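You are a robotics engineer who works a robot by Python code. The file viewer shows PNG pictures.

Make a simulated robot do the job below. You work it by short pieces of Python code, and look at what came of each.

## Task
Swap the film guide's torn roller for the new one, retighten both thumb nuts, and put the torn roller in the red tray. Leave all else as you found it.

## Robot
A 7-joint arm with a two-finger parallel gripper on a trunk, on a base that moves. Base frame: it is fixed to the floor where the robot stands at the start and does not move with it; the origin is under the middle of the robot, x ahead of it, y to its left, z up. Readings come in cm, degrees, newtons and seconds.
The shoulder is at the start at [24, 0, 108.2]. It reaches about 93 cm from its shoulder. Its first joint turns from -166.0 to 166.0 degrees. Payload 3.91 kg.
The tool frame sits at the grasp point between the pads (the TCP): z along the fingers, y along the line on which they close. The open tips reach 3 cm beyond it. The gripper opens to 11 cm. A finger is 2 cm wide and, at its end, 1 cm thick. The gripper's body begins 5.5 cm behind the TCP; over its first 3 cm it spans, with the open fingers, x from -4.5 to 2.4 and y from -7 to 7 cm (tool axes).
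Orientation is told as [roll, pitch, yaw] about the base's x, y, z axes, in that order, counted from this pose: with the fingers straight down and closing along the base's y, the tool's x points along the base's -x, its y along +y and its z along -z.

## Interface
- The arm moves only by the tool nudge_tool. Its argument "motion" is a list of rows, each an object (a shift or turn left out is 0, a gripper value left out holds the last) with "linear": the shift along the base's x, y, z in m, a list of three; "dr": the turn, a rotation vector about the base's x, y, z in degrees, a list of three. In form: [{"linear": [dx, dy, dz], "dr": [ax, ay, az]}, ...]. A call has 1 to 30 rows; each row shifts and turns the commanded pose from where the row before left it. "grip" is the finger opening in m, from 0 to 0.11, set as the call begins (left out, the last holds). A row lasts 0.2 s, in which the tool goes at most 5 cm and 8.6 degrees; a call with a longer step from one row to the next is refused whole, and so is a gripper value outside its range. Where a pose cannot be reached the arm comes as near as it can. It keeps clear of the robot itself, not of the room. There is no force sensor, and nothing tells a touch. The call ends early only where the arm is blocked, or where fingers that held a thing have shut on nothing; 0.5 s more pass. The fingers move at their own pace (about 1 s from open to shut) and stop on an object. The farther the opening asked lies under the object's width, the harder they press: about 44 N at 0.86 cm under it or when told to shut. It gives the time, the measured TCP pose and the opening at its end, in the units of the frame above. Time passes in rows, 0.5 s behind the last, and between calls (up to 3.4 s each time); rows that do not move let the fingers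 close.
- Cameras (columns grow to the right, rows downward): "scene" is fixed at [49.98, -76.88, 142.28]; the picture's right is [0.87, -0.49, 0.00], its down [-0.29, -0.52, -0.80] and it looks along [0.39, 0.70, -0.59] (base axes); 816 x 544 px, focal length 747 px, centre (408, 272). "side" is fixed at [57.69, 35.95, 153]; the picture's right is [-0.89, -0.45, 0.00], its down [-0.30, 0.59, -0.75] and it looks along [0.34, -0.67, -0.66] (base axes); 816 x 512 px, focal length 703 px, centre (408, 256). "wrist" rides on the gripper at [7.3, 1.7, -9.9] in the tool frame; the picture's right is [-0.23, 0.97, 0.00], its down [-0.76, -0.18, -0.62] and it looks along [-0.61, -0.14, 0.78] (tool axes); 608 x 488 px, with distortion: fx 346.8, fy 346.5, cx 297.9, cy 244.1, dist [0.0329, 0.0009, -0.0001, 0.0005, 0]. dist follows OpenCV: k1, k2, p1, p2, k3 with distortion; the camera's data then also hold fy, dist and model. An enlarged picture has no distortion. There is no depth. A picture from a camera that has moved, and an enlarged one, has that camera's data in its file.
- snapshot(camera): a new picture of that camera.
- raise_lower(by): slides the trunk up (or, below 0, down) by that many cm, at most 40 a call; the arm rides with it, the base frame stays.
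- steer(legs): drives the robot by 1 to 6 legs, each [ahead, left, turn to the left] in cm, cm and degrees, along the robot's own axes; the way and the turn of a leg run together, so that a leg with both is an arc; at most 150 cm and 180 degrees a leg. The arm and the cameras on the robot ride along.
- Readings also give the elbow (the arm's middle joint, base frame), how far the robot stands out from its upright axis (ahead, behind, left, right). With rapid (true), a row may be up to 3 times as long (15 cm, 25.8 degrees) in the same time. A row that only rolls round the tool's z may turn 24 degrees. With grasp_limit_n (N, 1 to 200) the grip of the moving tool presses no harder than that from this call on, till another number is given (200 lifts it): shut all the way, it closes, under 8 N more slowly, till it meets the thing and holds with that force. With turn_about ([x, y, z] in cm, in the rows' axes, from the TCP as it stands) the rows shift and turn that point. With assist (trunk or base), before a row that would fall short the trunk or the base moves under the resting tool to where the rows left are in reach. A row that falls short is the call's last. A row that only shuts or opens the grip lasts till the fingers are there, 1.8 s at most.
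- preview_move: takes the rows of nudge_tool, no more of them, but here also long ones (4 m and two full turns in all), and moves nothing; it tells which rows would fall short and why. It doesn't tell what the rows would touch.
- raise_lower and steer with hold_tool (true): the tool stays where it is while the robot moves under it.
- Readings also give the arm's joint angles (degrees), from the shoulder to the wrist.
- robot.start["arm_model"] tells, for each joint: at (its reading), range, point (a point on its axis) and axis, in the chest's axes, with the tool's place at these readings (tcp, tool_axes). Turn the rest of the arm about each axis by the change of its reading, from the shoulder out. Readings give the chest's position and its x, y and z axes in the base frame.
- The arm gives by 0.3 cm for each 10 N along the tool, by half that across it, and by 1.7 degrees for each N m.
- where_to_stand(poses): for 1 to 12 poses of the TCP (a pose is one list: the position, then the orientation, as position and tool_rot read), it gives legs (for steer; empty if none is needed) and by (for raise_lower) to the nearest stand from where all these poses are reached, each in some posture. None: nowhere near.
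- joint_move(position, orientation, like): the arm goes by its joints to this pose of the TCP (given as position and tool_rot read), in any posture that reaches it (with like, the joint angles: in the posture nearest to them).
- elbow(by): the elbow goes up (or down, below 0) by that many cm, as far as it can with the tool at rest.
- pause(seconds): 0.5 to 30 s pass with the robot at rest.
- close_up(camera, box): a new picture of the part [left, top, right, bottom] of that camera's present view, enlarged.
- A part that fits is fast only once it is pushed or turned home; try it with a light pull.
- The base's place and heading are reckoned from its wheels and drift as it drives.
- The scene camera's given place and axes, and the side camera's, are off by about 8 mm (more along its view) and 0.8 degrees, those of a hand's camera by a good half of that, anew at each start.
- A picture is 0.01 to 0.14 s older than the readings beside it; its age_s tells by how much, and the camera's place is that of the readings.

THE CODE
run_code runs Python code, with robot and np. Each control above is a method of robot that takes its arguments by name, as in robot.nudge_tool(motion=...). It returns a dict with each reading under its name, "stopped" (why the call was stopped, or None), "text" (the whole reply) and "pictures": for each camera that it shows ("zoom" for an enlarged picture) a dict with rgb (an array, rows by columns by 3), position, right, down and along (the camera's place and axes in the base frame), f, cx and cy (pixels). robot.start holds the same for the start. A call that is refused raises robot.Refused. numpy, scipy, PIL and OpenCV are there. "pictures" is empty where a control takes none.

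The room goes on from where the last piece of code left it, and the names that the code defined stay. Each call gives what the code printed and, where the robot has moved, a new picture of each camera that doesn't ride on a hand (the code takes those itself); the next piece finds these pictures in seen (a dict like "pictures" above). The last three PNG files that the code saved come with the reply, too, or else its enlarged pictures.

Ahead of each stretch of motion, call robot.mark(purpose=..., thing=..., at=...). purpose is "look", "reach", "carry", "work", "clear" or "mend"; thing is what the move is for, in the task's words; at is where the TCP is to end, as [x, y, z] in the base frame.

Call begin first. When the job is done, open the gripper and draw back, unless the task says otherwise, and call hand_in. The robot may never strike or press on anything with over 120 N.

Request:
begin()

```text
The code runs in /workdir/runs/start0.
clock: 0.0
position: [54.79, -8.97, 101.86]
tool_rot: [0.0, 0.0, 0.0]
finger_gap: 11.01
joint angles: [-49.3, 93.2, 65.3, 133.1, 70.2, 105.5, 92.8]
elbow: [49.78, 25.09, 111.55]
trunk travel left (down, up): [-59.7, 8.6]
robot x, y, heading: [0.12, 0.42, -0.3]
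stands out: [59.7, 34.0, 34.0, 34.0]
chest position: [13.97, 0.02, 108.11]
chest axes: [[1.0, 0.0, 0.0], [0.0, 1.0, 0.0], [0.0, 0.0, 1.0]]
at 0 s; pictures: scene, side
```

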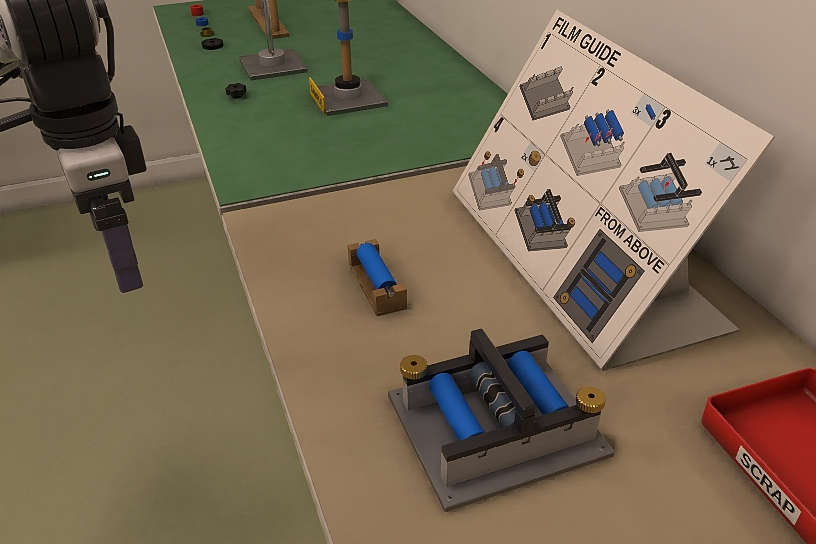

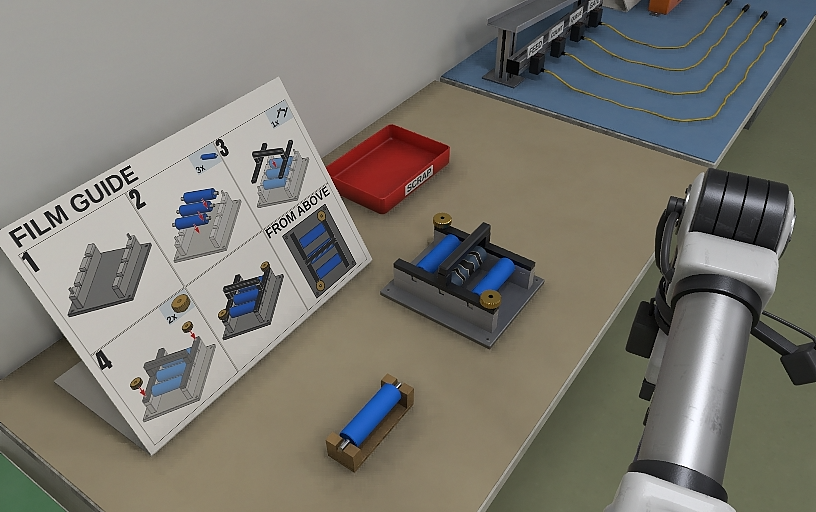

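```python
print(robot.start.keys())
print(robot.start['arm_model'])
from PIL import Image
def save(p,name):
    Image.fromarray(np.asarray(p['rgb']).astype(np.uint8)).save(name)
def zoom(cam,box,name=None):
    r=robot.close_up(camera=cam,box=box)
    p=r['pictures']['zoom']
    if name: save(p,name)
    return p
z1=zoom('scene',[380,310,630,520],'z1.png')
z2=zoom('side',[370,200,560,355],'z2.png')
z3=zoom('scene',[440,0,790,370],'z3.png')
for z in (z1,z2,z3):
    print({k:(v if k!='rgb' else v.shape) for k,v in z.items()})
```

```text
dict_keys(['stopped', 'text', 'clock', 'position', 'tool_rot', 'finger_gap', 'joint angles', 'elbow', 'trunk travel left (down, up)', 'robot x, y, heading', 'stands out', 'chest position', 'chest axes', 'pictures', 'arm_model'])
{'at': [-49.3, 93.17, 65.28, 133.08, 70.24, 105.5, 92.78], 'range': [[-164.0, 164.0], [-66.0, 124.0], [-147.0, 147.0], [2.0, 147.0], [-164.0, 164.0], [-115.0, 115.0], [-172.0, 172.0]], 'point': [[10.0, 0.0, 10.0], [10.0, 0.0, 0.0], [17.03, 8.18, 0.6], [35.82, 25.1, 3.46], [39.66, 14.49, 7.69], [40.82, -9.07, 14.23], [40.81, -9.07, 7.23]], 'axis': [[0.0, 0.0, -1.0], [0.7581, -0.6521, 0.0], [0.6511, 0.7569, 0.0552], [0.3498, -0.2347, -0.907], [0.0472, -0.9625, 0.2673], [0.9988, 0.0489, -0.0003], [-0.0003, 0.0, -1.0]], 'slides': [False, False, False, False, False, False, False], 'tcp': [40.81, -9.07, -6.27], 'tool_axes': [[-1.0, -0.0003, 0.0003], [-0.0003, 1.0, 0.0], [-0.0003, 0.0, -1.0]]}
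{'position': array([ 49.98, -76.88, 142.28]), 'right': array([ 0.8732, -0.4874,  0.    ]), 'down': array([-0.2894, -0.5185, -0.8046]), 'along': array([ 0.3921,  0.7026, -0.5938]), 'f': 1935.9, 'cx': 156.7, 'cy': -98.4, 'age_s': 0.048, 'rgb': (544, 816, 3)}
{'position': array([ 57.69,  35.95, 153.  ]), 'right': array([-0.8921, -0.4517,  0.    ]), 'down': array([-0.2972,  0.5869, -0.7532]), 'along': array([ 0.3403, -0.672 , -0.6578]), 'f': 2323.3, 'cx': 219.7, 'cy': 185.0, 'age_s': 0.082, 'rgb': (512, 816, 3)}
{'position': array([ 49.98, -76.88, 142.28]), 'right': array([ 0.8732, -0.4874,  0.    ]), 'down': array([-0.2894, -0.5185, -0.8046]), 'along': array([ 0.3921,  0.7026, -0.5938]), 'f': 1098.8, 'cx': 216.1, 'cy': 399.9, 'age_s': 0.048, 'rgb': (544, 816, 3)}
at 0 s; pictures: z1.png, z2.png, z3.png
```

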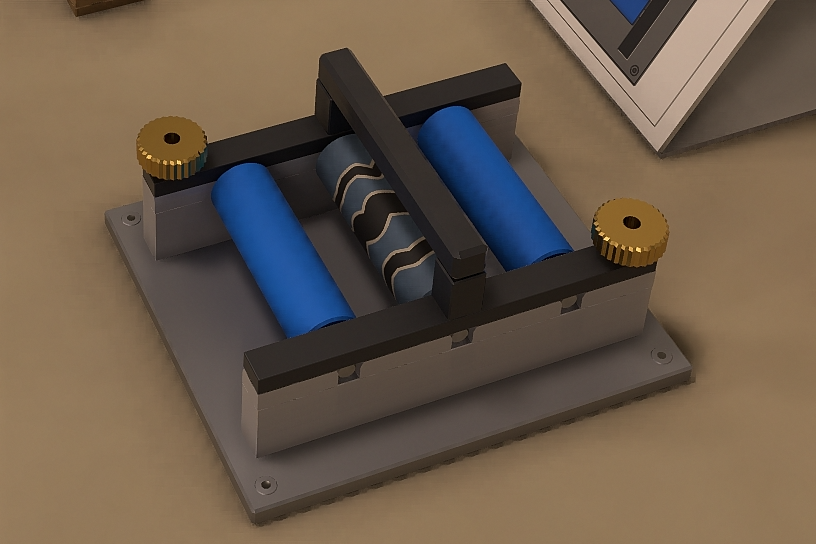

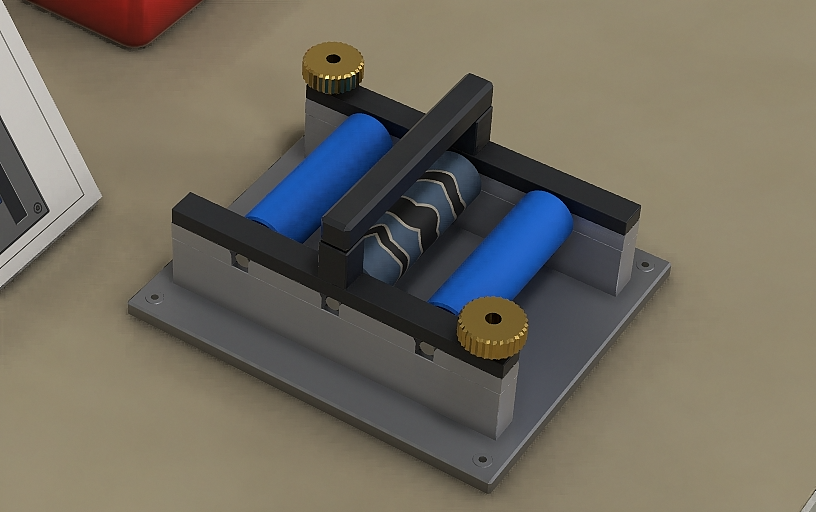

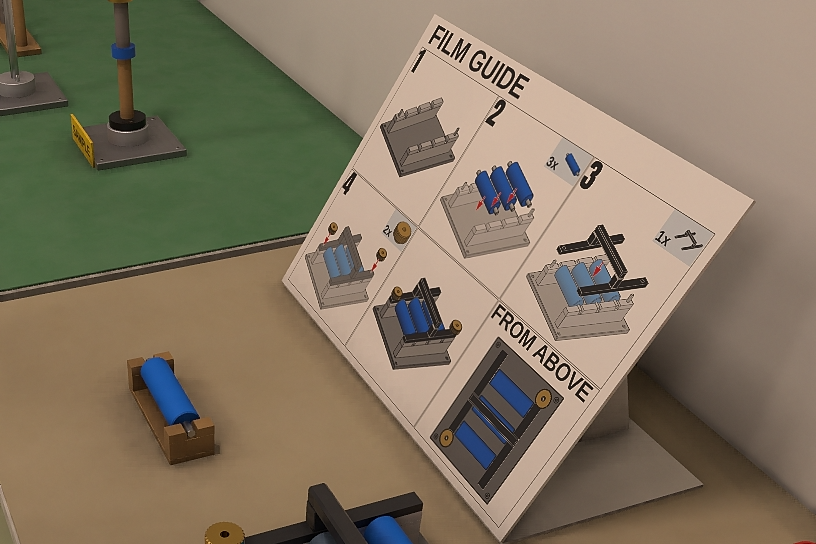

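```python
z4=zoom('side',[40,130,260,330],'z4.png')
z5=zoom('side',[170,90,380,340],'z5.png')
z6=zoom('side',[90,250,310,440],'z6.png')
```

```text
at 0 s; pictures: z4.png, z5.png, z6.png
```

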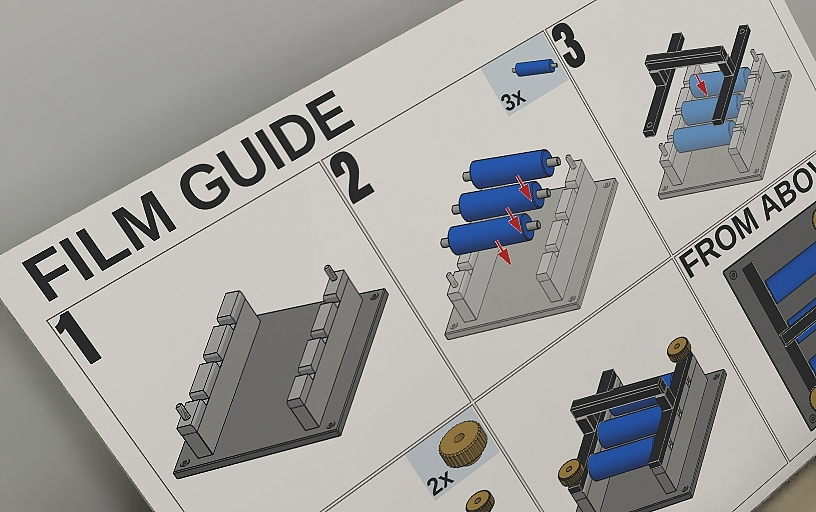

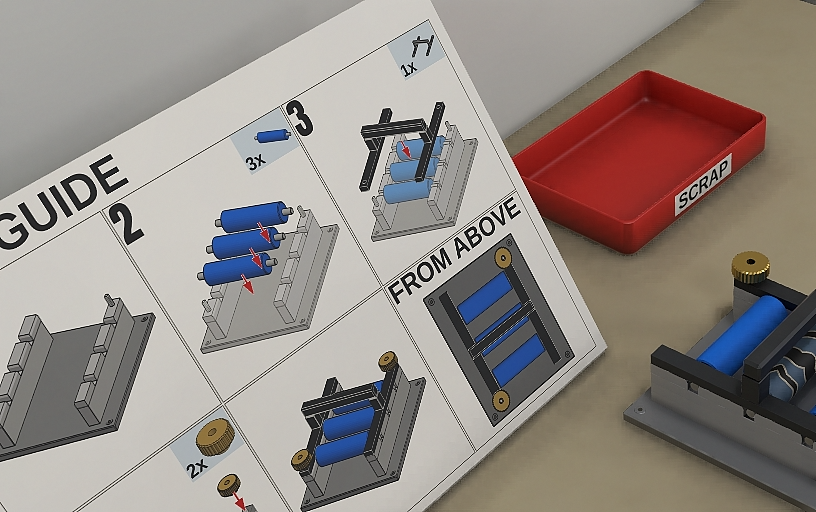

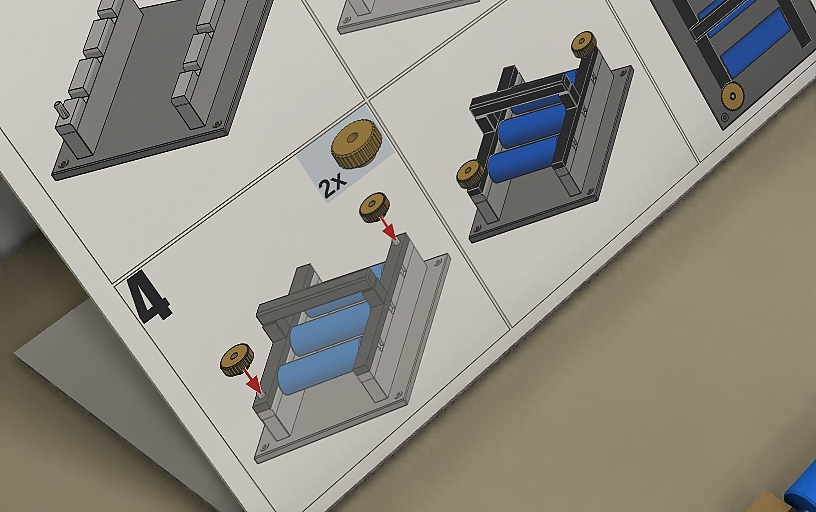

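```python
z7=zoom('side',[300,365,450,480],'z7.png')
z8=zoom('scene',[320,225,450,325],'z8.png')
z9=robot.snapshot(camera='wrist')['pictures']['wrist']; save(z9,'z9.png')
print({k:(v if k!='rgb' else v.shape) for k,v in z9.items()})
```

```text
{'position': array([ 47.55,  -7.3 , 111.8 ]), 'right': array([0.2264, 0.974 , 0.0014]), 'down': array([ 0.7618, -0.1779,  0.6229]), 'along': array([ 0.6069, -0.1399, -0.7823]), 'f': 346.8, 'cx': 297.9, 'cy': 244.1, 'fy': 346.5, 'dist': array([ 0.0329,  0.0009, -0.0001,  0.0005,  0.    ]), 'model': 'radial', 'age_s': 0.035, 'rgb': (488, 608, 3)}
at 0 s; pictures: z7.png, z8.png, z9.png
```

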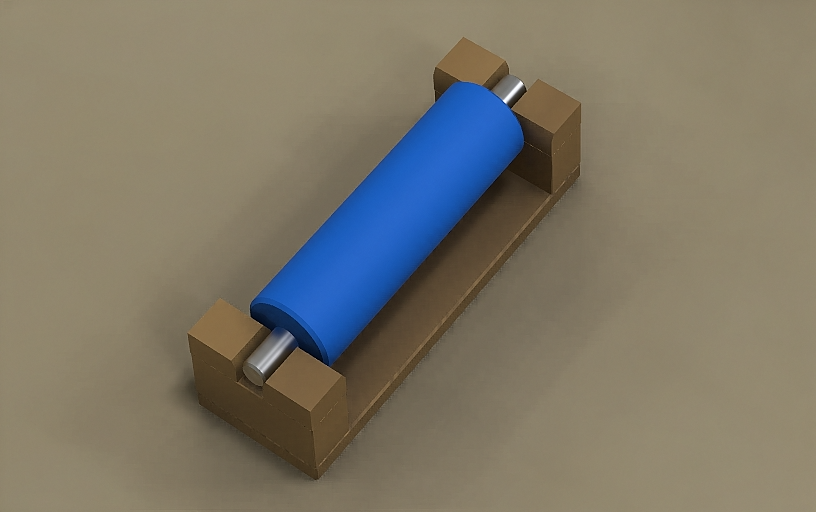

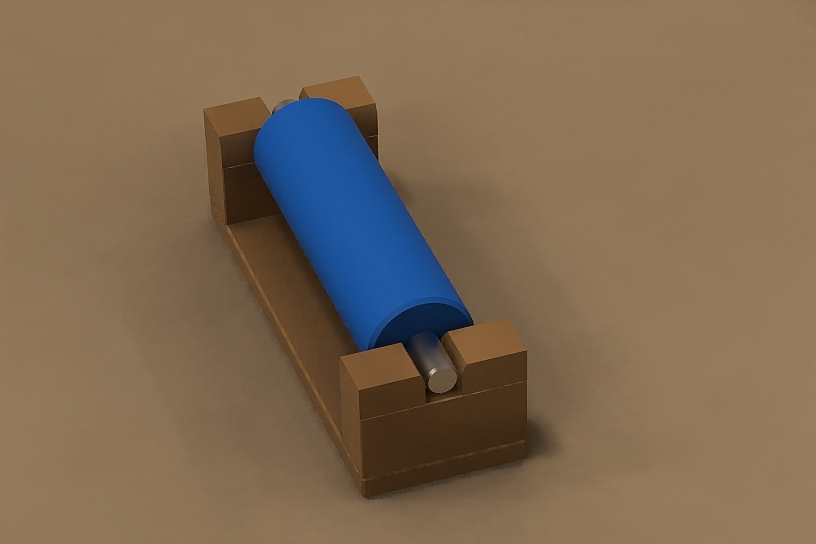

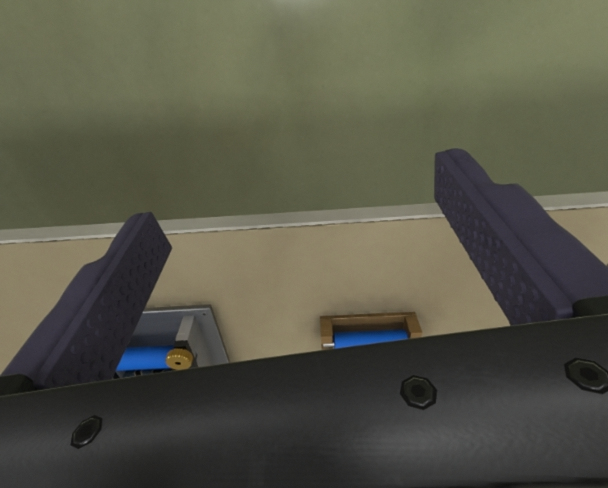

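```python
import cv2
def ray(p,u,v):
    if 'dist' in p and p.get('dist') is not None:
        K=np.array([[p['f'],0,p['cx']],[0,p.get('fy',p['f']),p['cy']],[0,0,1]])
        x,y=cv2.undistortPoints(np.array([[[u,v]]],float),K,np.array(p['dist'],float))[0,0]
    else:
        x=(u-p['cx'])/p['f']; y=(v-p['cy'])/p['f']
    d=np.array(p['along'])+x*np.array(p['right'])+y*np.array(p['down'])
    return np.array(p['position'],float), d/np.linalg.norm(d)
def tri(*obs):
    A=np.zeros((3,3));b=np.zeros(3);rs=[]
    for p,u,v in obs:
        o,d=ray(p,u,v);M=np.eye(3)-np.outer(d,d);A+=M;b+=M@o;rs.append((o,M))
    X=np.linalg.solve(A,b)
    return X,[round(float(np.linalg.norm(M@(X-o))),2) for o,M in rs]
def onz(p,u,v,z):
    o,d=ray(p,u,v);return o+d*(z-o[2])/d[2]
def proj(p,X):
    d=np.array(X,float)-p['position'];x=d@p['right'];y=d@p['down'];z=d@p['along']
    x/=z;y/=z
    if p.get('dist') is not None:
        k1,k2,p1,p2,k3=p['dist'];r2=x*x+y*y;s=1+k1*r2+k2*r2*r2+k3*r2**3
        x,y=x*s+2*p1*x*y+p2*(r2+2*x*x), y*s+p1*(r2+2*y*y)+2*p2*x*y
    return np.array([p['cx']+p['f']*x,p['cy']+p.get('fy',p['f'])*y])
np.set_printoptions(precision=2,suppress=True,linewidth=150)
F={'nutA':((172,138),(493,318)),'nutB':((632,222),(333,59)),'sNP':((131,218),(482,459)),'sNM':((265,485),(645,264)),
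'railM_near_out':((259,380),(641,206)),'railP_far_out':((506,63),(172,209)),'plateNM':((254,515),(671,261)),'plateNP':((105,211),(489,484))}
for k,(a,b) in F.items():
    print(k,*tri((z1,*a),(z2,*b)))
G={'c1':((204,109),(311,411)),'c2':((359,76),(189,335)),'c3':((527,350),(464,37)),'c4':((359,390),(581,103)),'c4b':((365,498),(579,175))}
for k,(a,b) in G.items():
    print(k,*tri((z8,*a),(z7,*b)))
print(tri((z1,172,138),(z2,493,318),(z9,178,362)))
```

```text
nutA [ 77.95 -27.66  88.62] [0.2, 0.2]
nutB [ 90.82 -40.21  88.51] [0.38, 0.38]
sNP [ 77.13 -25.66  82.73] [0.19, 0.19]
sNM [ 75.06 -39.84  82.58] [0.17, 0.17]
railM_near_out [ 75.38 -38.58  86.92] [0.2, 0.2]
railP_far_out [ 93.34 -29.32  87.11] [0.4, 0.4]
plateNM [ 74.1  -40.67  82.45] [0.14, 0.14]
plateNP [ 76.42 -24.64  82.6 ] [0.19, 0.19]
c1 [83.09 -0.41 85.43] [0.26, 0.26]
c2 [87.04 -0.97 85.39] [0.33, 0.33]
c3 [ 85.37 -12.66  85.29] [0.3, 0.3]
c4 [ 81.42 -12.06  85.27] [0.24, 0.24]
c4b [ 81.47 -12.06  82.08] [0.25, 0.25]
(array([ 77.95, -27.85,  89.07]), [0.13, 0.56, 0.56])
at 0 s; pictures: none, as the robot has not moved
```

```python
a1=zoom('scene',[360,325,496,416],'a1.png')
a2=zoom('scene',[510,360,646,451],'a2.png')
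a3=zoom('scene',[50,190,215,300],'a3.png')
P0=np.array(robot.start['position'])
for sy in (-1,1):
  for sx in (-1,1):
    print(sy,sx,proj(a3,P0+[sx,sy*5.5,-3]),proj(a3,P0+[sx,sy*6.5,-3]),'wrist',proj(z9,P0+[sx,sy*5.5,-3]),proj(z9,P0+[sx,sy*6.5,-3]))
```

```text
-1 -1 [362.78 482.07] [374.31 510.04] wrist [167.32 196.67] [145.77 201.16]
-1 1 [467.88 451.48] [480.33 478.85] wrist [187.13 233.16] [167.1  237.04]
1 -1 [249.47 207.25] [240.26 184.91] wrist [431.93 139.92] [459.51 133.83]
1 1 [345.49 182.34] [335.53 160.44] wrist [431.35 185.19] [456.53 180.19]
at 0 s; pictures: a1.png, a2.png, a3.png
```

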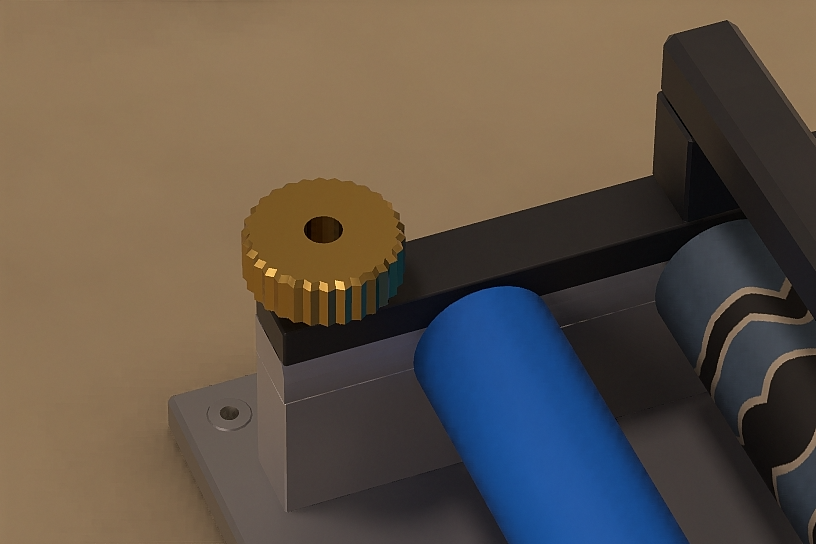

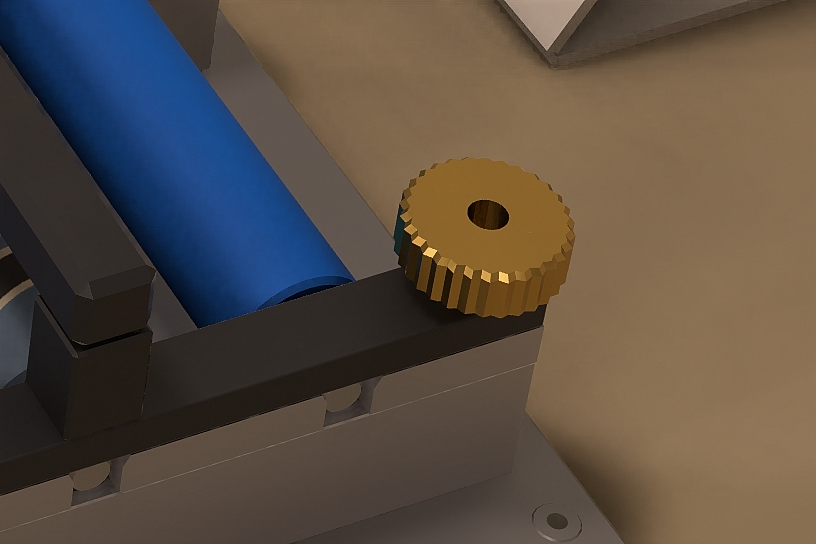

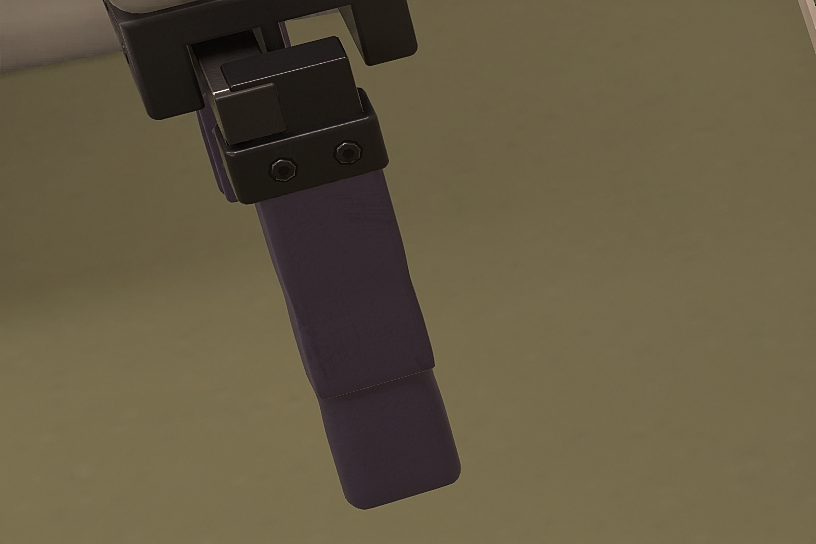

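```python
S0=robot.start['pictures']['scene'];D0=robot.start['pictures']['side']
for k,(u,v) in {'tray1':(385,195),'tray2':(450,147),'tray3':(390,124),'tray4':(324,168)}.items(): print(k,onz(D0,u,v,85))
print('tray corner',tri((S0,707,398),(D0,385,195)))
print('edge',onz(S0,222,212,82),onz(S0,330,540,82),onz(D0,480,510,82),onz(D0,715,168,82))
print('board',tri((S0,603,370),(D0,372,262)),tri((S0,453,192),(D0,152,455)),tri((S0,773,137),(D0,279,77)),tri((S0,557,10),(D0,-8,232)))
print('back',onz(D0,440,80,82),onz(D0,0,380,82))
poses=[[78,-27.7,90.6,0,0,0],[90.8,-40.2,90.6,0,0,0],[84.2,-6.5,86,0,0,81.7],[98,-57,88,0,0,81.7],[84.4,-34,100,0,0,81.7]]
r=robot.where_to_stand(poses=poses);print(r['text'])
w1=zoom('wrist',[100,180,220,276],'w1.png');w2=zoom('wrist',[400,130,520,226],'w2.png')
print({k:(v if k!='rgb' else v.shape) for k,v in w1.items()})
```

```text
tray1 [103.05 -45.32  85.  ]
tray2 [ 99.55 -63.32  85.  ]
tray3 [112.85 -65.51  85.  ]
tray4 [116.09 -47.48  85.  ]
tray corner (array([102.9 , -44.54,  85.96]), [0.41, 0.41])
edge [72.53 21.71 82.  ] [ 63.45 -38.11  82.  ] [68.51 -2.71 82.  ] [ 56.19 -82.8   82.  ]
board (array([ 99.38, -33.31,  81.98]), [0.61, 0.61]) (array([105.11,   8.23,  82.75]), [0.48, 0.48]) (array([114.05, -35.5 , 108.53]), [0.68, 0.68]) (array([119.84,   5.96, 109.  ]), [0.61, 0.61])
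back [114.28 -91.03  82.  ] [130.02   8.42  82.  ]
legs: [[22.5, -30.0, 0.0]]
by: 0.0
{'position': array([ 47.55,  -7.3 , 111.8 ]), 'right': array([0.23, 0.97, 0.  ]), 'down': array([ 0.76, -0.18,  0.62]), 'along': array([ 0.61, -0.14, -0.78]), 'f': 1758.7, 'cx': 998.0, 'cy': 324.5, 'age_s': 0.035, 'rgb': (486, 608, 3)}
at 0 s; pictures: scene, side, w1.png, w2.png
```

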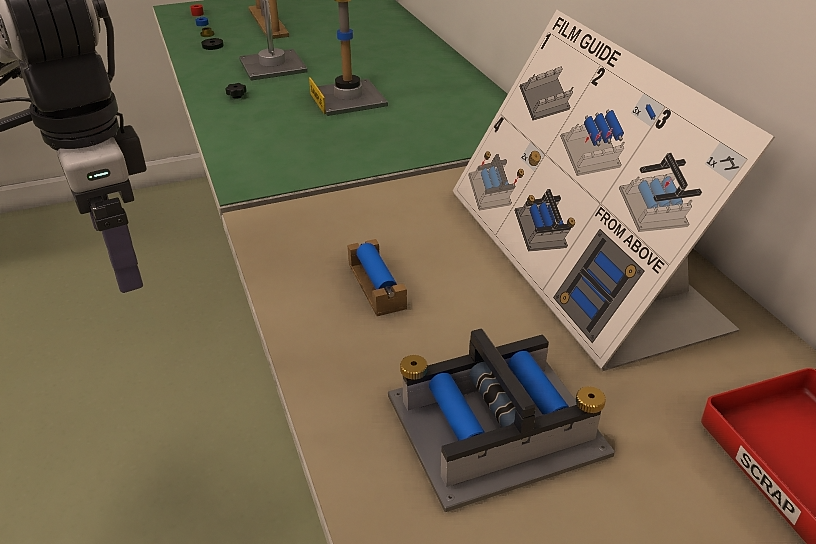

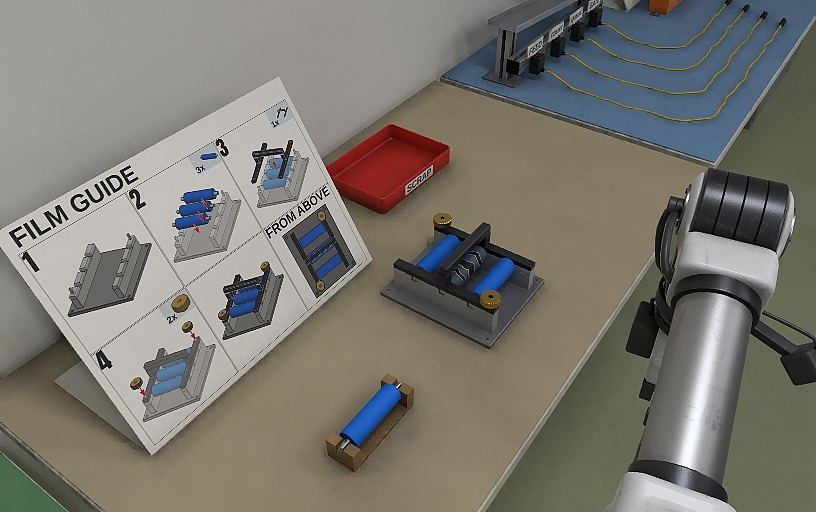

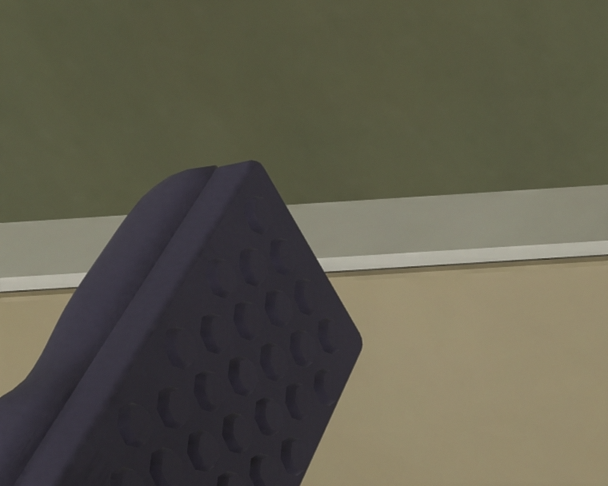

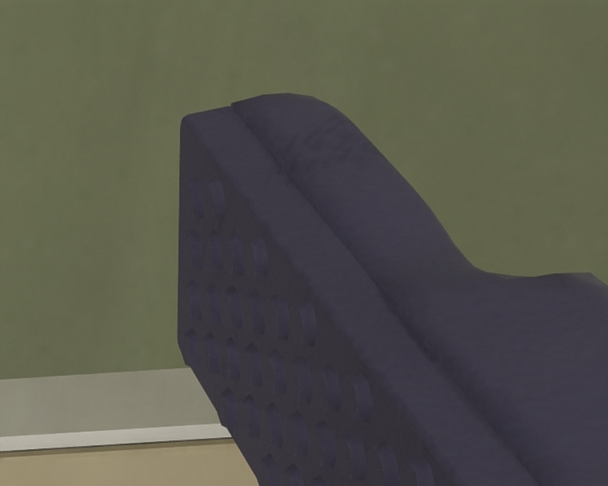

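```python
b1=zoom('side',[430,268,566,353],'b1.png')
b2=zoom('side',[372,205,508,290],'b2.png')
b3=zoom('side',[372,245,508,330],'b3.png')
```

```text
at 0 s; pictures: b1.png, b2.png, b3.png
```

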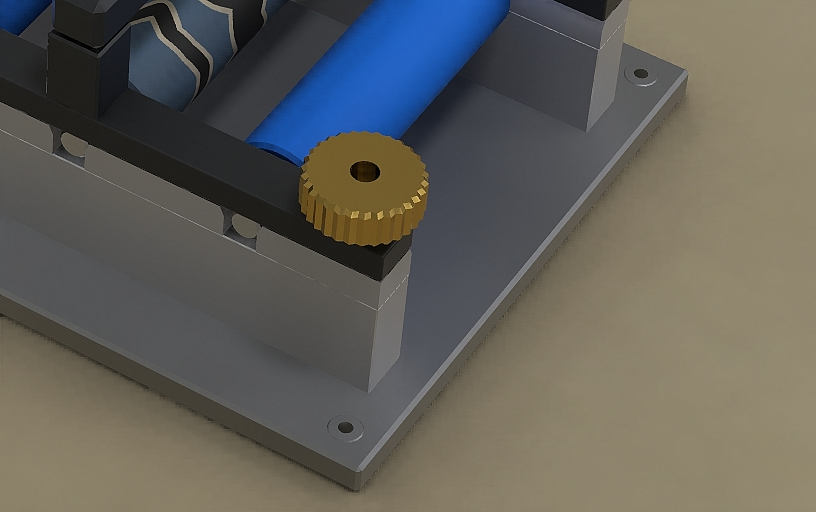

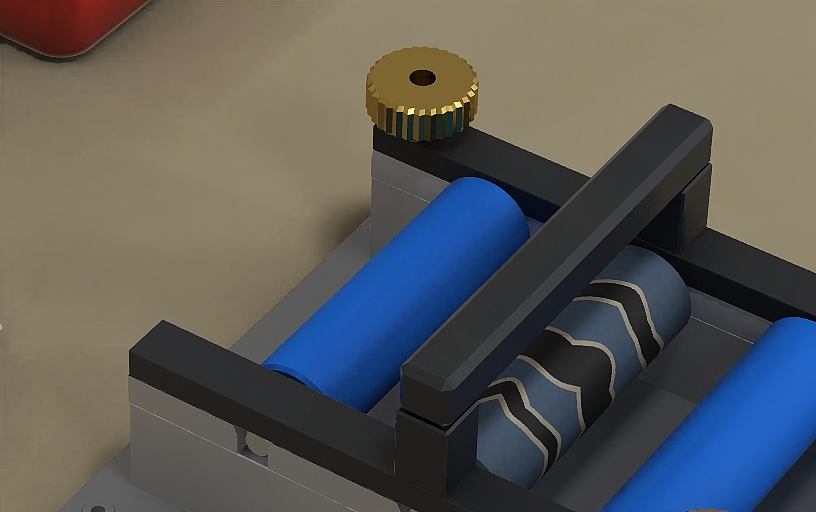

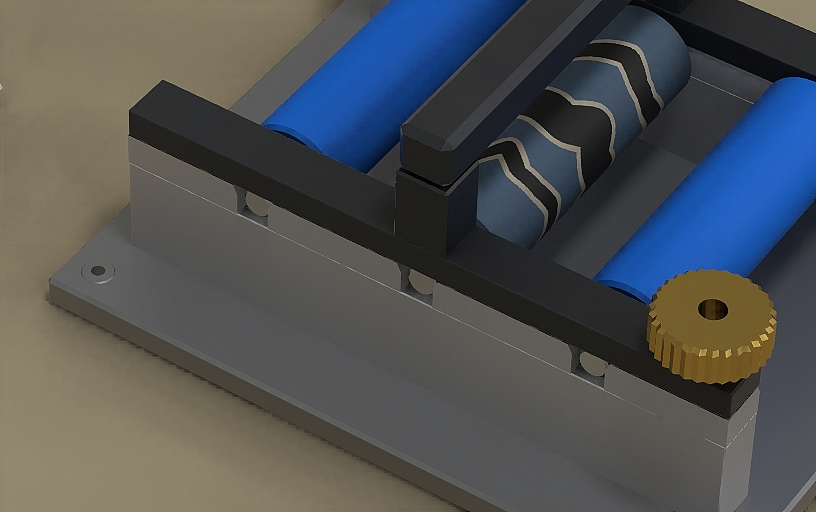

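```python
b4=zoom('side',[430,215,566,300],'b4.png')
a4=zoom('scene',[415,425,551,516],'a4.png')
a5=zoom('scene',[450,315,586,406],'a5.png')
```

```text
at 0 s; pictures: b4.png, a4.png, a5.png
```

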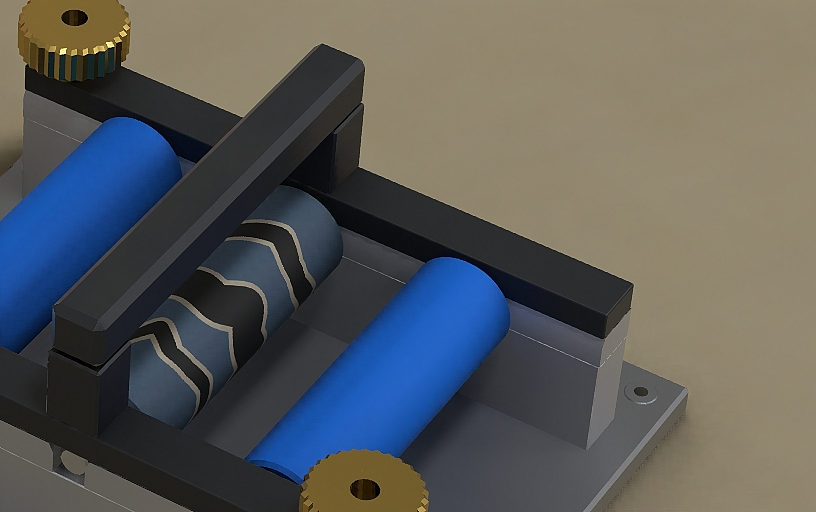

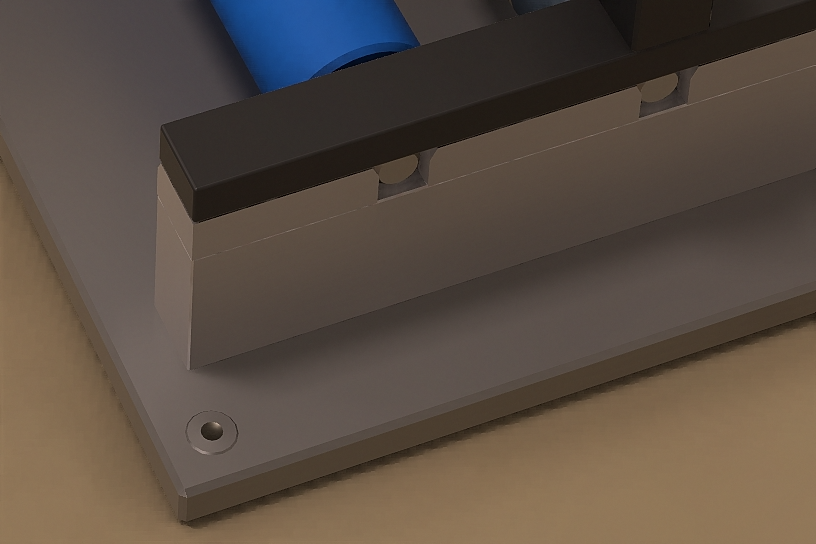

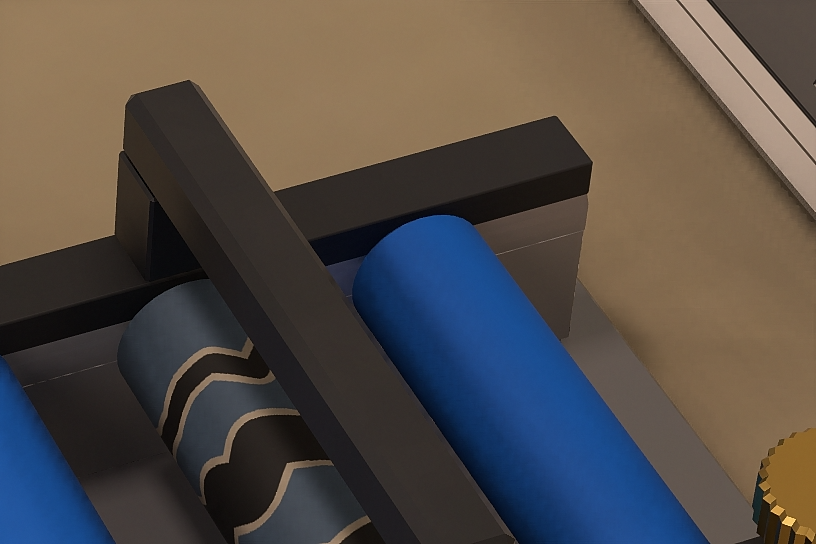

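```python
from scipy.optimize import least_squares
from scipy.spatial.transform import Rotation as Rot
def Rz(a): return Rot.from_euler('z',a,degrees=True).as_matrix()
names=['sx','sy','sz','L','Wo','Wi','hs','hr','nx','hn']
d0=dict(sx=9.1,sy=7.2,sz=0.05,L=8.3,Wo=6,Wi=4.5,hs=2.9,hr=4.4,nx=7.3,hn=6)
def gp(d,k):
    g=type('o',(),d)
    if k=='nutA': return np.array([-g.nx,(g.Wo+g.Wi)/2,g.hn])
    if k=='nutB': return np.array([g.nx,-(g.Wo+g.Wi)/2,g.hn])
    sx={'N':-1,'F':1}[k[1]];sy={'P':1,'M':-1}[k[2]]
    if k[0]=='s': return np.array([sx*g.sx,sy*g.sy,g.sz])
    return np.array([sx*g.L,sy*{'o':g.Wo,'i':g.Wi}[k[3]],{'b':0,'l':g.hs,'r':g.hr}[k[0]]])
OS=[(a1,'nutA',323,229),(a1,'sNP',229,413),(a1,'bNPi',288,511),(a1,'lNPi',286,403),(a1,'lNPo',257,347),
(a2,'nutB',488,214),(a2,'sFM',557,521),(a2,'bFMo',513,471),(a2,'lFMo',537,362),
(a4,'sNM',212,431),(a4,'bNMo',190,370),(a4,'lNMo',192,261),(a4,'rNMo',193,190),(a4,'rNMi',160,125),
(a5,'rFPo',557,115),(a5,'rFPi',593,162),(a5,'lFPi',585,230),(a5,'bFPi',569,336)]
OD=[(b1,'nutA',365,171),(b1,'sNP',346,427),(b1,'sNM',641,73),(b1,'bNPo',369,392),(b1,'lNPo',377,309),(b1,'bNPi',400,355),(b1,'bNMi',587,131),
(b2,'nutB',423,77),(b2,'rFPo',129,349),(b2,'rFPi',163,320),(b3,'sFP',98,270),(b3,'lFPo',130,163),(b3,'bFPo',132,243),(b4,'rNMo',633,283),(b4,'rNMi',607,314)]
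def adj(p,c):
    q=dict(p);R=Rot.from_rotvec(np.radians(c[3:6])).as_matrix()
    q['position']=np.array(p['position'])+c[:3]
    for k in('right','down','along'): q[k]=R@np.array(p[k])
    return q
def res0(x):
    d=dict(zip(names,x[16:]));r=[]
    for O,c in((OS,x[4:10]),(OD,x[10:16])):
        for p,k,u,v in O:
            r+=list((proj(adj(p,c),x[:3]+Rz(x[3])@gp(d,k))-[u,v])/1.2)
        r+=list(c[:3]/0.8)+list(c[3:]/0.6)
    return np.array(r)
s=least_squares(res0,np.r_[84.4,-34,82.6,-8.3,np.zeros(12),[d0[n] for n in names]])
x0=s.x;dims=dict(zip(names,x0[16:]));print(x0[:16],{k:round(v,3) for k,v in dims.items()});print(s.fun)
cS=x0[4:10];cD=x0[10:16]
def loc(X): return Rz(-x0[3])@(X-x0[:3])
def onplane(p,u,v,P,n):
    o,d=ray(p,u,v);return o+d*((P-o)@n)/(d@n)
ny=Rz(x0[3])@[0,1,0]
for k,(u,v) in dict(s1=(379,200),s2=(427,185),m1=(640,118),m2=(686,104),ax=(658,82),walltop=(194,224),ch=(698,66)).items():
    print(k,loc(onplane(adj(a4,cS),u,v,x0[:3]-ny*dims['Wo'],ny)))
for k,(u,v) in dict(p1=(396,410),p2=(447,432),t1=(409,377),t2=(441,391),t3=(401,378),pb=(446,497)).items():
    print(k,loc(onplane(adj(b2,cD),u,v,x0[:3]+ny*dims['Wo'],ny)))
for k,(a,b) in G.items():
    X,e=tri((adj(z8,cS),*a),(adj(z7,cD),*b));print(k,loc(X),e)
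```

```text
[ 83.98 -34.56  82.81  -8.66   0.3    0.04  -0.52   0.06   0.54  -0.09  -0.3   -0.04   0.52  -0.04  -0.26  -0.24] {'sx': np.float64(8.328), 'sy': np.float64(7.13), 'sz': np.float64(-0.003), 'L': np.float64(8.207), 'Wo': np.float64(5.927), 'Wi': np.float64(4.532), 'hs': np.float64(2.704), 'hr': np.float64(4.352), 'nx': np.float64(7.222), 'hn': np.float64(5.884)}
[ 0.23 -0.12  0.94  0.   -1.07 -0.16 -0.56 -0.04  0.38  1.83  0.23  0.35  0.85  0.32 -0.02  0.22 -0.87  0.22 -0.5   0.   -1.18 -0.43  0.32 -0.83
  1.49  0.59 -0.19 -0.58 -0.64 -0.39  0.6   0.08 -0.52 -0.72  0.46 -0.31  0.37  0.04 -0.65  0.1   0.9  -0.15  0.33 -0.22  0.08 -0.23 -0.03 -0.13
 -0.44 -0.    0.4   0.01 -0.64  0.13 -0.34 -0.23  0.04  0.   -0.24  1.2   0.12 -1.04  0.36  0.12 -0.09 -0.88 -0.18  0.87  1.   -0.28 -0.35  0.67
 -0.37 -0.04  0.65 -0.07 -0.43 -0.39]
s1 [-5.02 -5.93  2.74]
s2 [-4.18 -5.93  2.74]
m1 [-0.41 -5.93  2.74]
m2 [ 0.42 -5.93  2.73]
ax [-0.16 -5.93  3.5 ]
walltop [-8.21 -5.93  3.57]
ch [ 0.55 -5.93  3.59]
p1 [0.69 5.93 6.39]
p2 [-0.68  5.93  6.44]
t1 [0.37 5.93 7.56]
t2 [-0.48  5.93  7.58]
t3 [0.58 5.93 7.42]
pb [-0.73  5.93  4.46]
c1 [-6.05 33.05  2.4 ] [0.02, 0.02]
c2 [-2.05 33.08  2.36] [0.01, 0.01]
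c3 [-2.03 21.21  2.38] [0.01, 0.01]
c4 [-6.03 21.22  2.37] [0.02, 0.02]
c4b [-5.99 21.26 -0.81] [0.02, 0.02]
at 0 s; pictures: none, as the robot has not moved
```

```python
robot.mark(purpose='reach',thing='film guide',at=[73.5,-45,101.9])
r=robot.steer(legs=[[22.5,-27.5,-8.3]]);print(r['text'])
last=r
def wsnap(name=None):
    r=robot.snapshot(camera='wrist');p=r['pictures']['wrist']
    if name: save(p,name)
    return p
W1=wsnap('W1.png')
print(robot.snapshot(camera='wrist').keys())
```

```text
clock: 2.9
position: [73.48, -46.38, 101.96]
tool_rot: [0.0, 0.0, -8.2]
finger_gap: 11.01
joint angles: [-49.3, 93.2, 65.3, 133.1, 70.2, 105.5, 92.8]
elbow: [73.5, -11.84, 111.86]
trunk travel left (down, up): [-59.7, 8.6]
robot x, y, heading: [20.36, -29.62, -8.2]
stands out: [59.7, 34.0, 34.0, 34.0]
chest position: [34.44, -31.53, 108.26]
chest axes: [[0.9896, -0.1438, 0.0004], [0.1438, 0.9896, -0.0002], [-0.0004, 0.0003, 1.0]]
dict_keys(['stopped', 'text', 'taken', 'pictures'])
at 3 s; pictures: scene, side, W1.png
```

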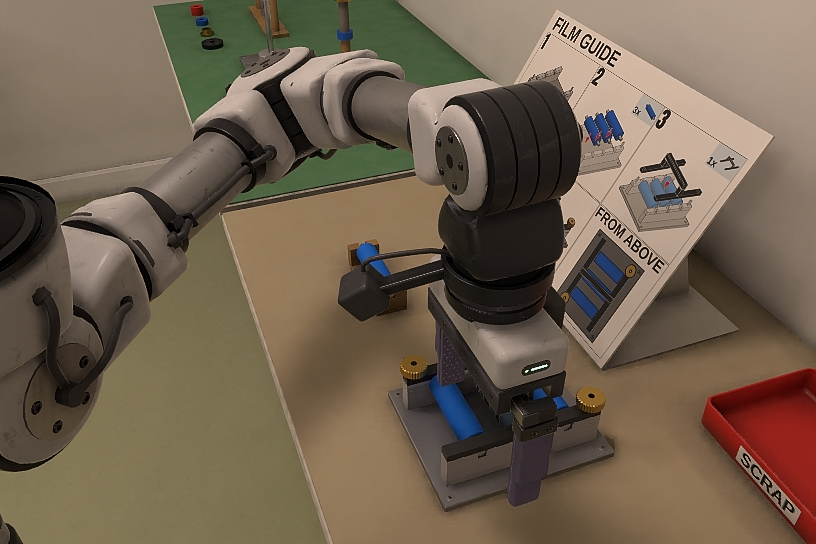

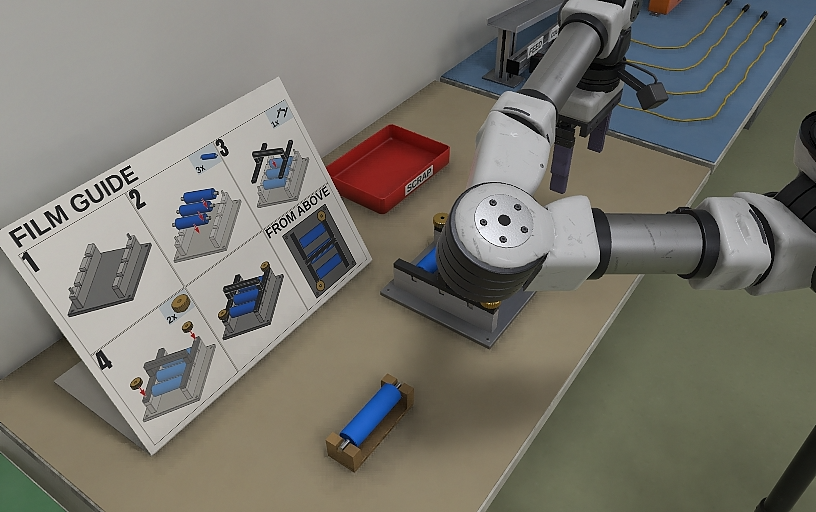

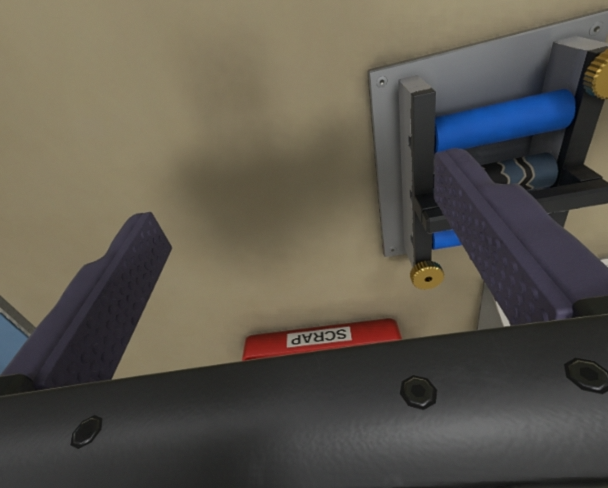

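```python
T1=dict(pos=np.array(last['position']),rot=np.array(last['tool_rot']))
w3=zoom('wrist',[345,50,465,146],'w3.png');w4=zoom('wrist',[360,205,480,301],'w4.png');w5=zoom('wrist',[488,5,608,101],'w5.png')
np.set_printoptions(precision=4)
print({k:(v if k!='rgb' else v.shape) for k,v in w3.items()})
np.set_printoptions(precision=2)
```

```text
{'position': array([ 66.52, -43.46, 111.89]), 'right': array([ 0.3651,  0.931 , -0.0011]), 'down': array([ 0.7284, -0.2848,  0.6232]), 'along': array([ 0.5798, -0.2283, -0.7821]), 'f': 1775.0, 'cx': -238.3, 'cy': 983.3, 'age_s': 0.053, 'rgb': (486, 608, 3)}
at 3 s; pictures: w3.png, w4.png, w5.png
```

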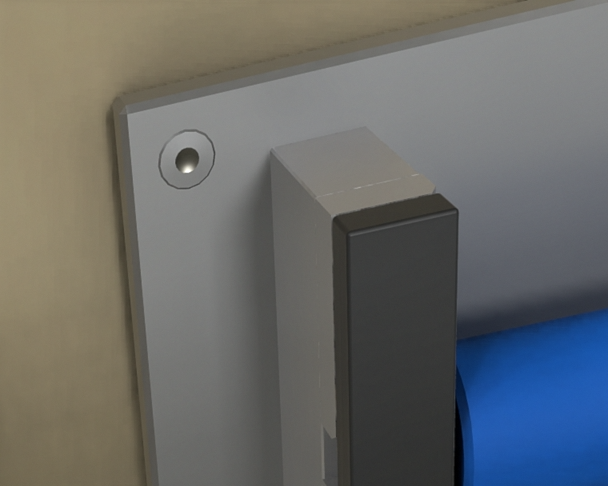

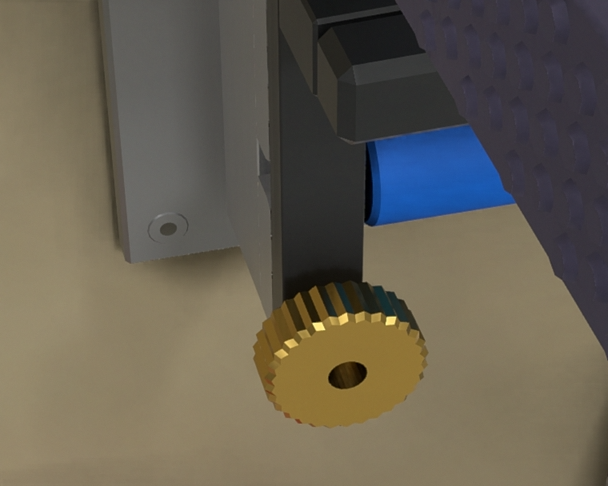

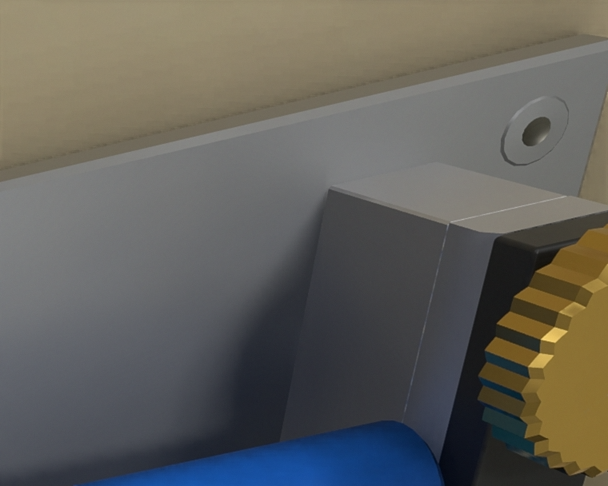

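```python
f1=zoom('scene',[465,415,615,515],'f1.png');f2=zoom('side',[510,115,646,200],'f2.png')
```

```text
at 3 s; pictures: f1.png, f2.png
```

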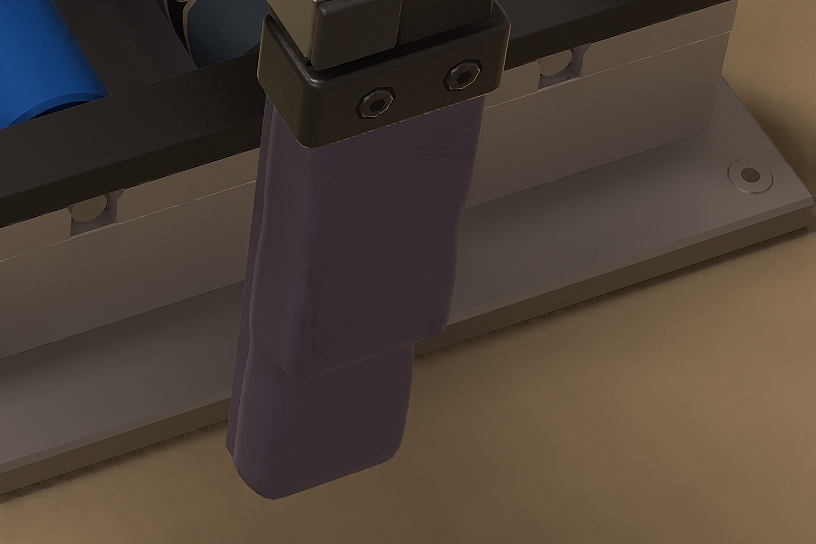

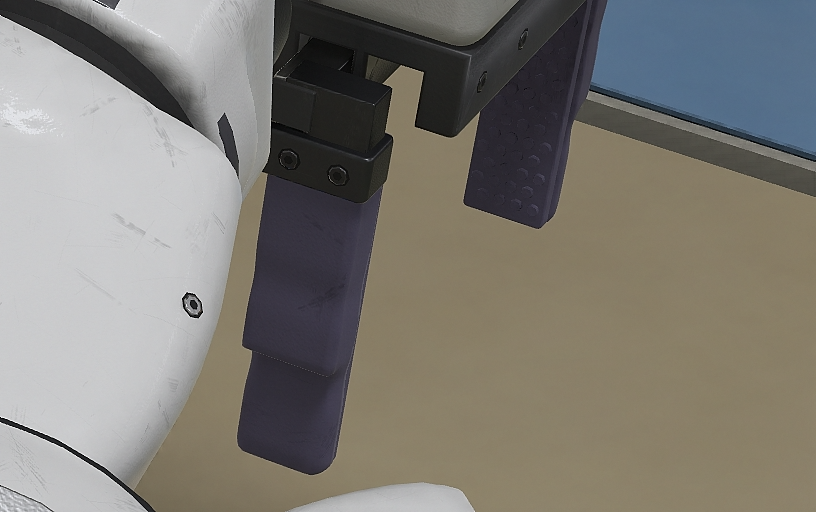

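```python
def Rh(rot): return Rot.from_euler('xyz',rot,degrees=True).as_matrix()
POSES={'T0':dict(pos=P0,rot=np.zeros(3),gap=11.0),'T1':dict(pos=T1['pos'],rot=T1['rot'],gap=11.0)}
OW=[('T1',w3,'sNM',187,160),('T1',w3,'bNMo',271,149),('T1',w3,'bNMi',366,126),('T1',w3,'rNMo',346,233),('T1',w3,'rNMi',459,209),
('T1',w4,'sFM',168,228),('T1',w4,'nutB',347,375),('T1',w5,'sNP',536,131),('T1',w5,'bNPi',329,188),('T1',w5,'lNPi',449,223),('T1',w5,'lNPo',567,196)]
# finger obs: cam,pose,pic,kind,sx,sy,u,v
OF=[('W','T0',w1,'tip',-1,-1,259,159),('W','T0',w1,'tip',1,-1,365,344),('W','T0',w2,'tip',-1,1,181,116),('W','T0',w2,'tip',1,1,178,342),
('D','T1',f2,'tip',1,-1,463,205),('D','T1',f2,'tip',-1,-1,542,230),
('S','T1',f1,'scr',-1,-1,376,103),('S','T1',f1,'scr',1,-1,462,75),('D','T1',f2,'scr',1,1,288,160),('D','T1',f2,'scr',-1,1,338,175)]
Rt=np.diag([-1,1,-1.])
R1=Rh(T1['rot'])
camH=dict(position=R1.T@(w3['position']-T1['pos']),right=R1.T@w3['right'],down=R1.T@w3['down'],along=R1.T@w3['along'])
def wcam(p,pos,R,cw):
    h=adj(camH,cw);q=dict(p);q['position']=pos+R@h['position']
    for k in('right','down','along'): q[k]=R@h[k]
    return q
def BA(verbose=True):
    global cS,cD,cW,GP,dims,fing,PE
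    keys=list(POSES)
    def un(x):
        d=dict(zip(names,x[27:37]));pe={k:x[37+6*i:43+6*i] for i,k in enumerate(keys)}
        return x[:4],x[4:10],x[10:16],x[16:22],x[22:27],d,pe
    def res(x):
        g,cs,cd,cw,f,d,pe=un(x);r=[]
        PP={k:(POSES[k]['pos']+pe[k][:3],Rot.from_rotvec(np.radians(pe[k][3:])).as_matrix()@Rh(POSES[k]['rot'])) for k in keys}
        for O,c in((OS,cs),(OD,cd)):
            for p,k,u,v in O: r+=list((proj(adj(p,c),g[:3]+Rz(g[3])@gp(d,k))-[u,v])/1.2)
        for t,p,k,u,v in OW: r+=list((proj(wcam(p,*PP[t],cw),g[:3]+Rz(g[3])@gp(d,k))-[u,v])/1.5)
        for cam,t,p,kind,sx,sy,u,v in OF:
            h=POSES[t]['gap']/2
            X=[sx*f[1],sy*h,-f[0]] if kind=='tip' else [sx*f[2],sy*(h+f[3]),f[4]]
            X=PP[t][0]+PP[t][1]@X
            q=wcam(p,*PP[t],cw) if cam=='W' else adj(p,cs if cam=='S' else cd)
            r+=list((proj(q,X)-[u,v])/(3 if kind=='tip' else 1.5))
        for c in(cs,cd): r+=list(c[:3]/1.2)+list(c[3:]/0.8)
        r+=list(cw[:3]/0.4)+list(cw[3:]/0.45)+[(f[0]-3)/0.4]
        for k in keys: r+=list(pe[k][:3]/0.04)+list(pe[k][3:]/0.1)
        return np.array(r)
    s=least_squares(res,np.r_[x0[:16],np.zeros(6),3,1,0.6,2,4,x0[16:],np.zeros(6*len(keys))])
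    GP,cS,cD,cW,fing,dims,PE=un(s.x)
    sd=np.sqrt(np.diag(np.linalg.inv(s.jac.T@s.jac)))
    if verbose:
        print('GP',GP,sd[:4]);print('cS',cS,'cD',cD);print('cW',cW,sd[16:22]);print('fing',fing,sd[22:27]);print({k:round(float(v),3) for k,v in dims.items()})
        n=2*(len(OS)+len(OD));print('resid',s.fun[n:n+2*len(OW)+2*len(OF)]);print('cost',s.cost,PE)
        print('nutA',gw(gp(dims,'nutA')),'nutB',gw(gp(dims,'nutB')))
def gw(l): return GP[:3]+Rz(GP[3])@np.array(l,float)
def loc(X): return Rz(-GP[3])@(np.array(X)-GP[:3])
BA()
```

```text
GP [ 84.32 -34.37  83.57  -8.76] [0.13 0.09 0.35 0.15]
cS [ 0.98  0.92 -0.59  0.03  0.5  -0.22] cD [ 0.51 -0.78  0.35 -0.03 -0.25 -0.32]
cW [ 0.27 -0.   -0.57  0.21  0.34  0.21] [0.04 0.05 0.27 0.15 0.14 0.13]
fing [2.41 0.95 0.54 1.73 5.45] [0.27 0.01 0.01 0.15 0.28]
{'sx': 8.212, 'sy': 7.031, 'sz': 0.003, 'L': 8.097, 'Wo': 5.838, 'Wi': 4.467, 'hs': 2.661, 'hr': 4.295, 'nx': 7.123, 'hn': 5.807}
resid [-0.32 -0.23 -0.77 -0.01  0.19  0.63  0.47  0.25 -0.38 -0.22 -0.22  0.11  0.05 -0.27 -0.42 -0.12  0.2  -0.67 -0.03  0.25  0.84  0.42  0.25  0.3
  0.28 -0.51 -0.16 -0.5  -0.07  0.46  0.38 -0.47 -0.59 -0.5  -0.27 -0.01  0.18  0.14  0.45 -0.43 -0.48  0.22]
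cost 19.279985545879562 {'T0': array([ 0., -0., -0.,  0., -0., -0.]), 'T1': array([-0.  , -0.  ,  0.  , -0.01,  0.03,  0.01])}
nutA [ 78.06 -28.2   89.38] nutB [ 90.58 -40.55  89.38]
at 3 s; pictures: none, as the robot has not moved
```

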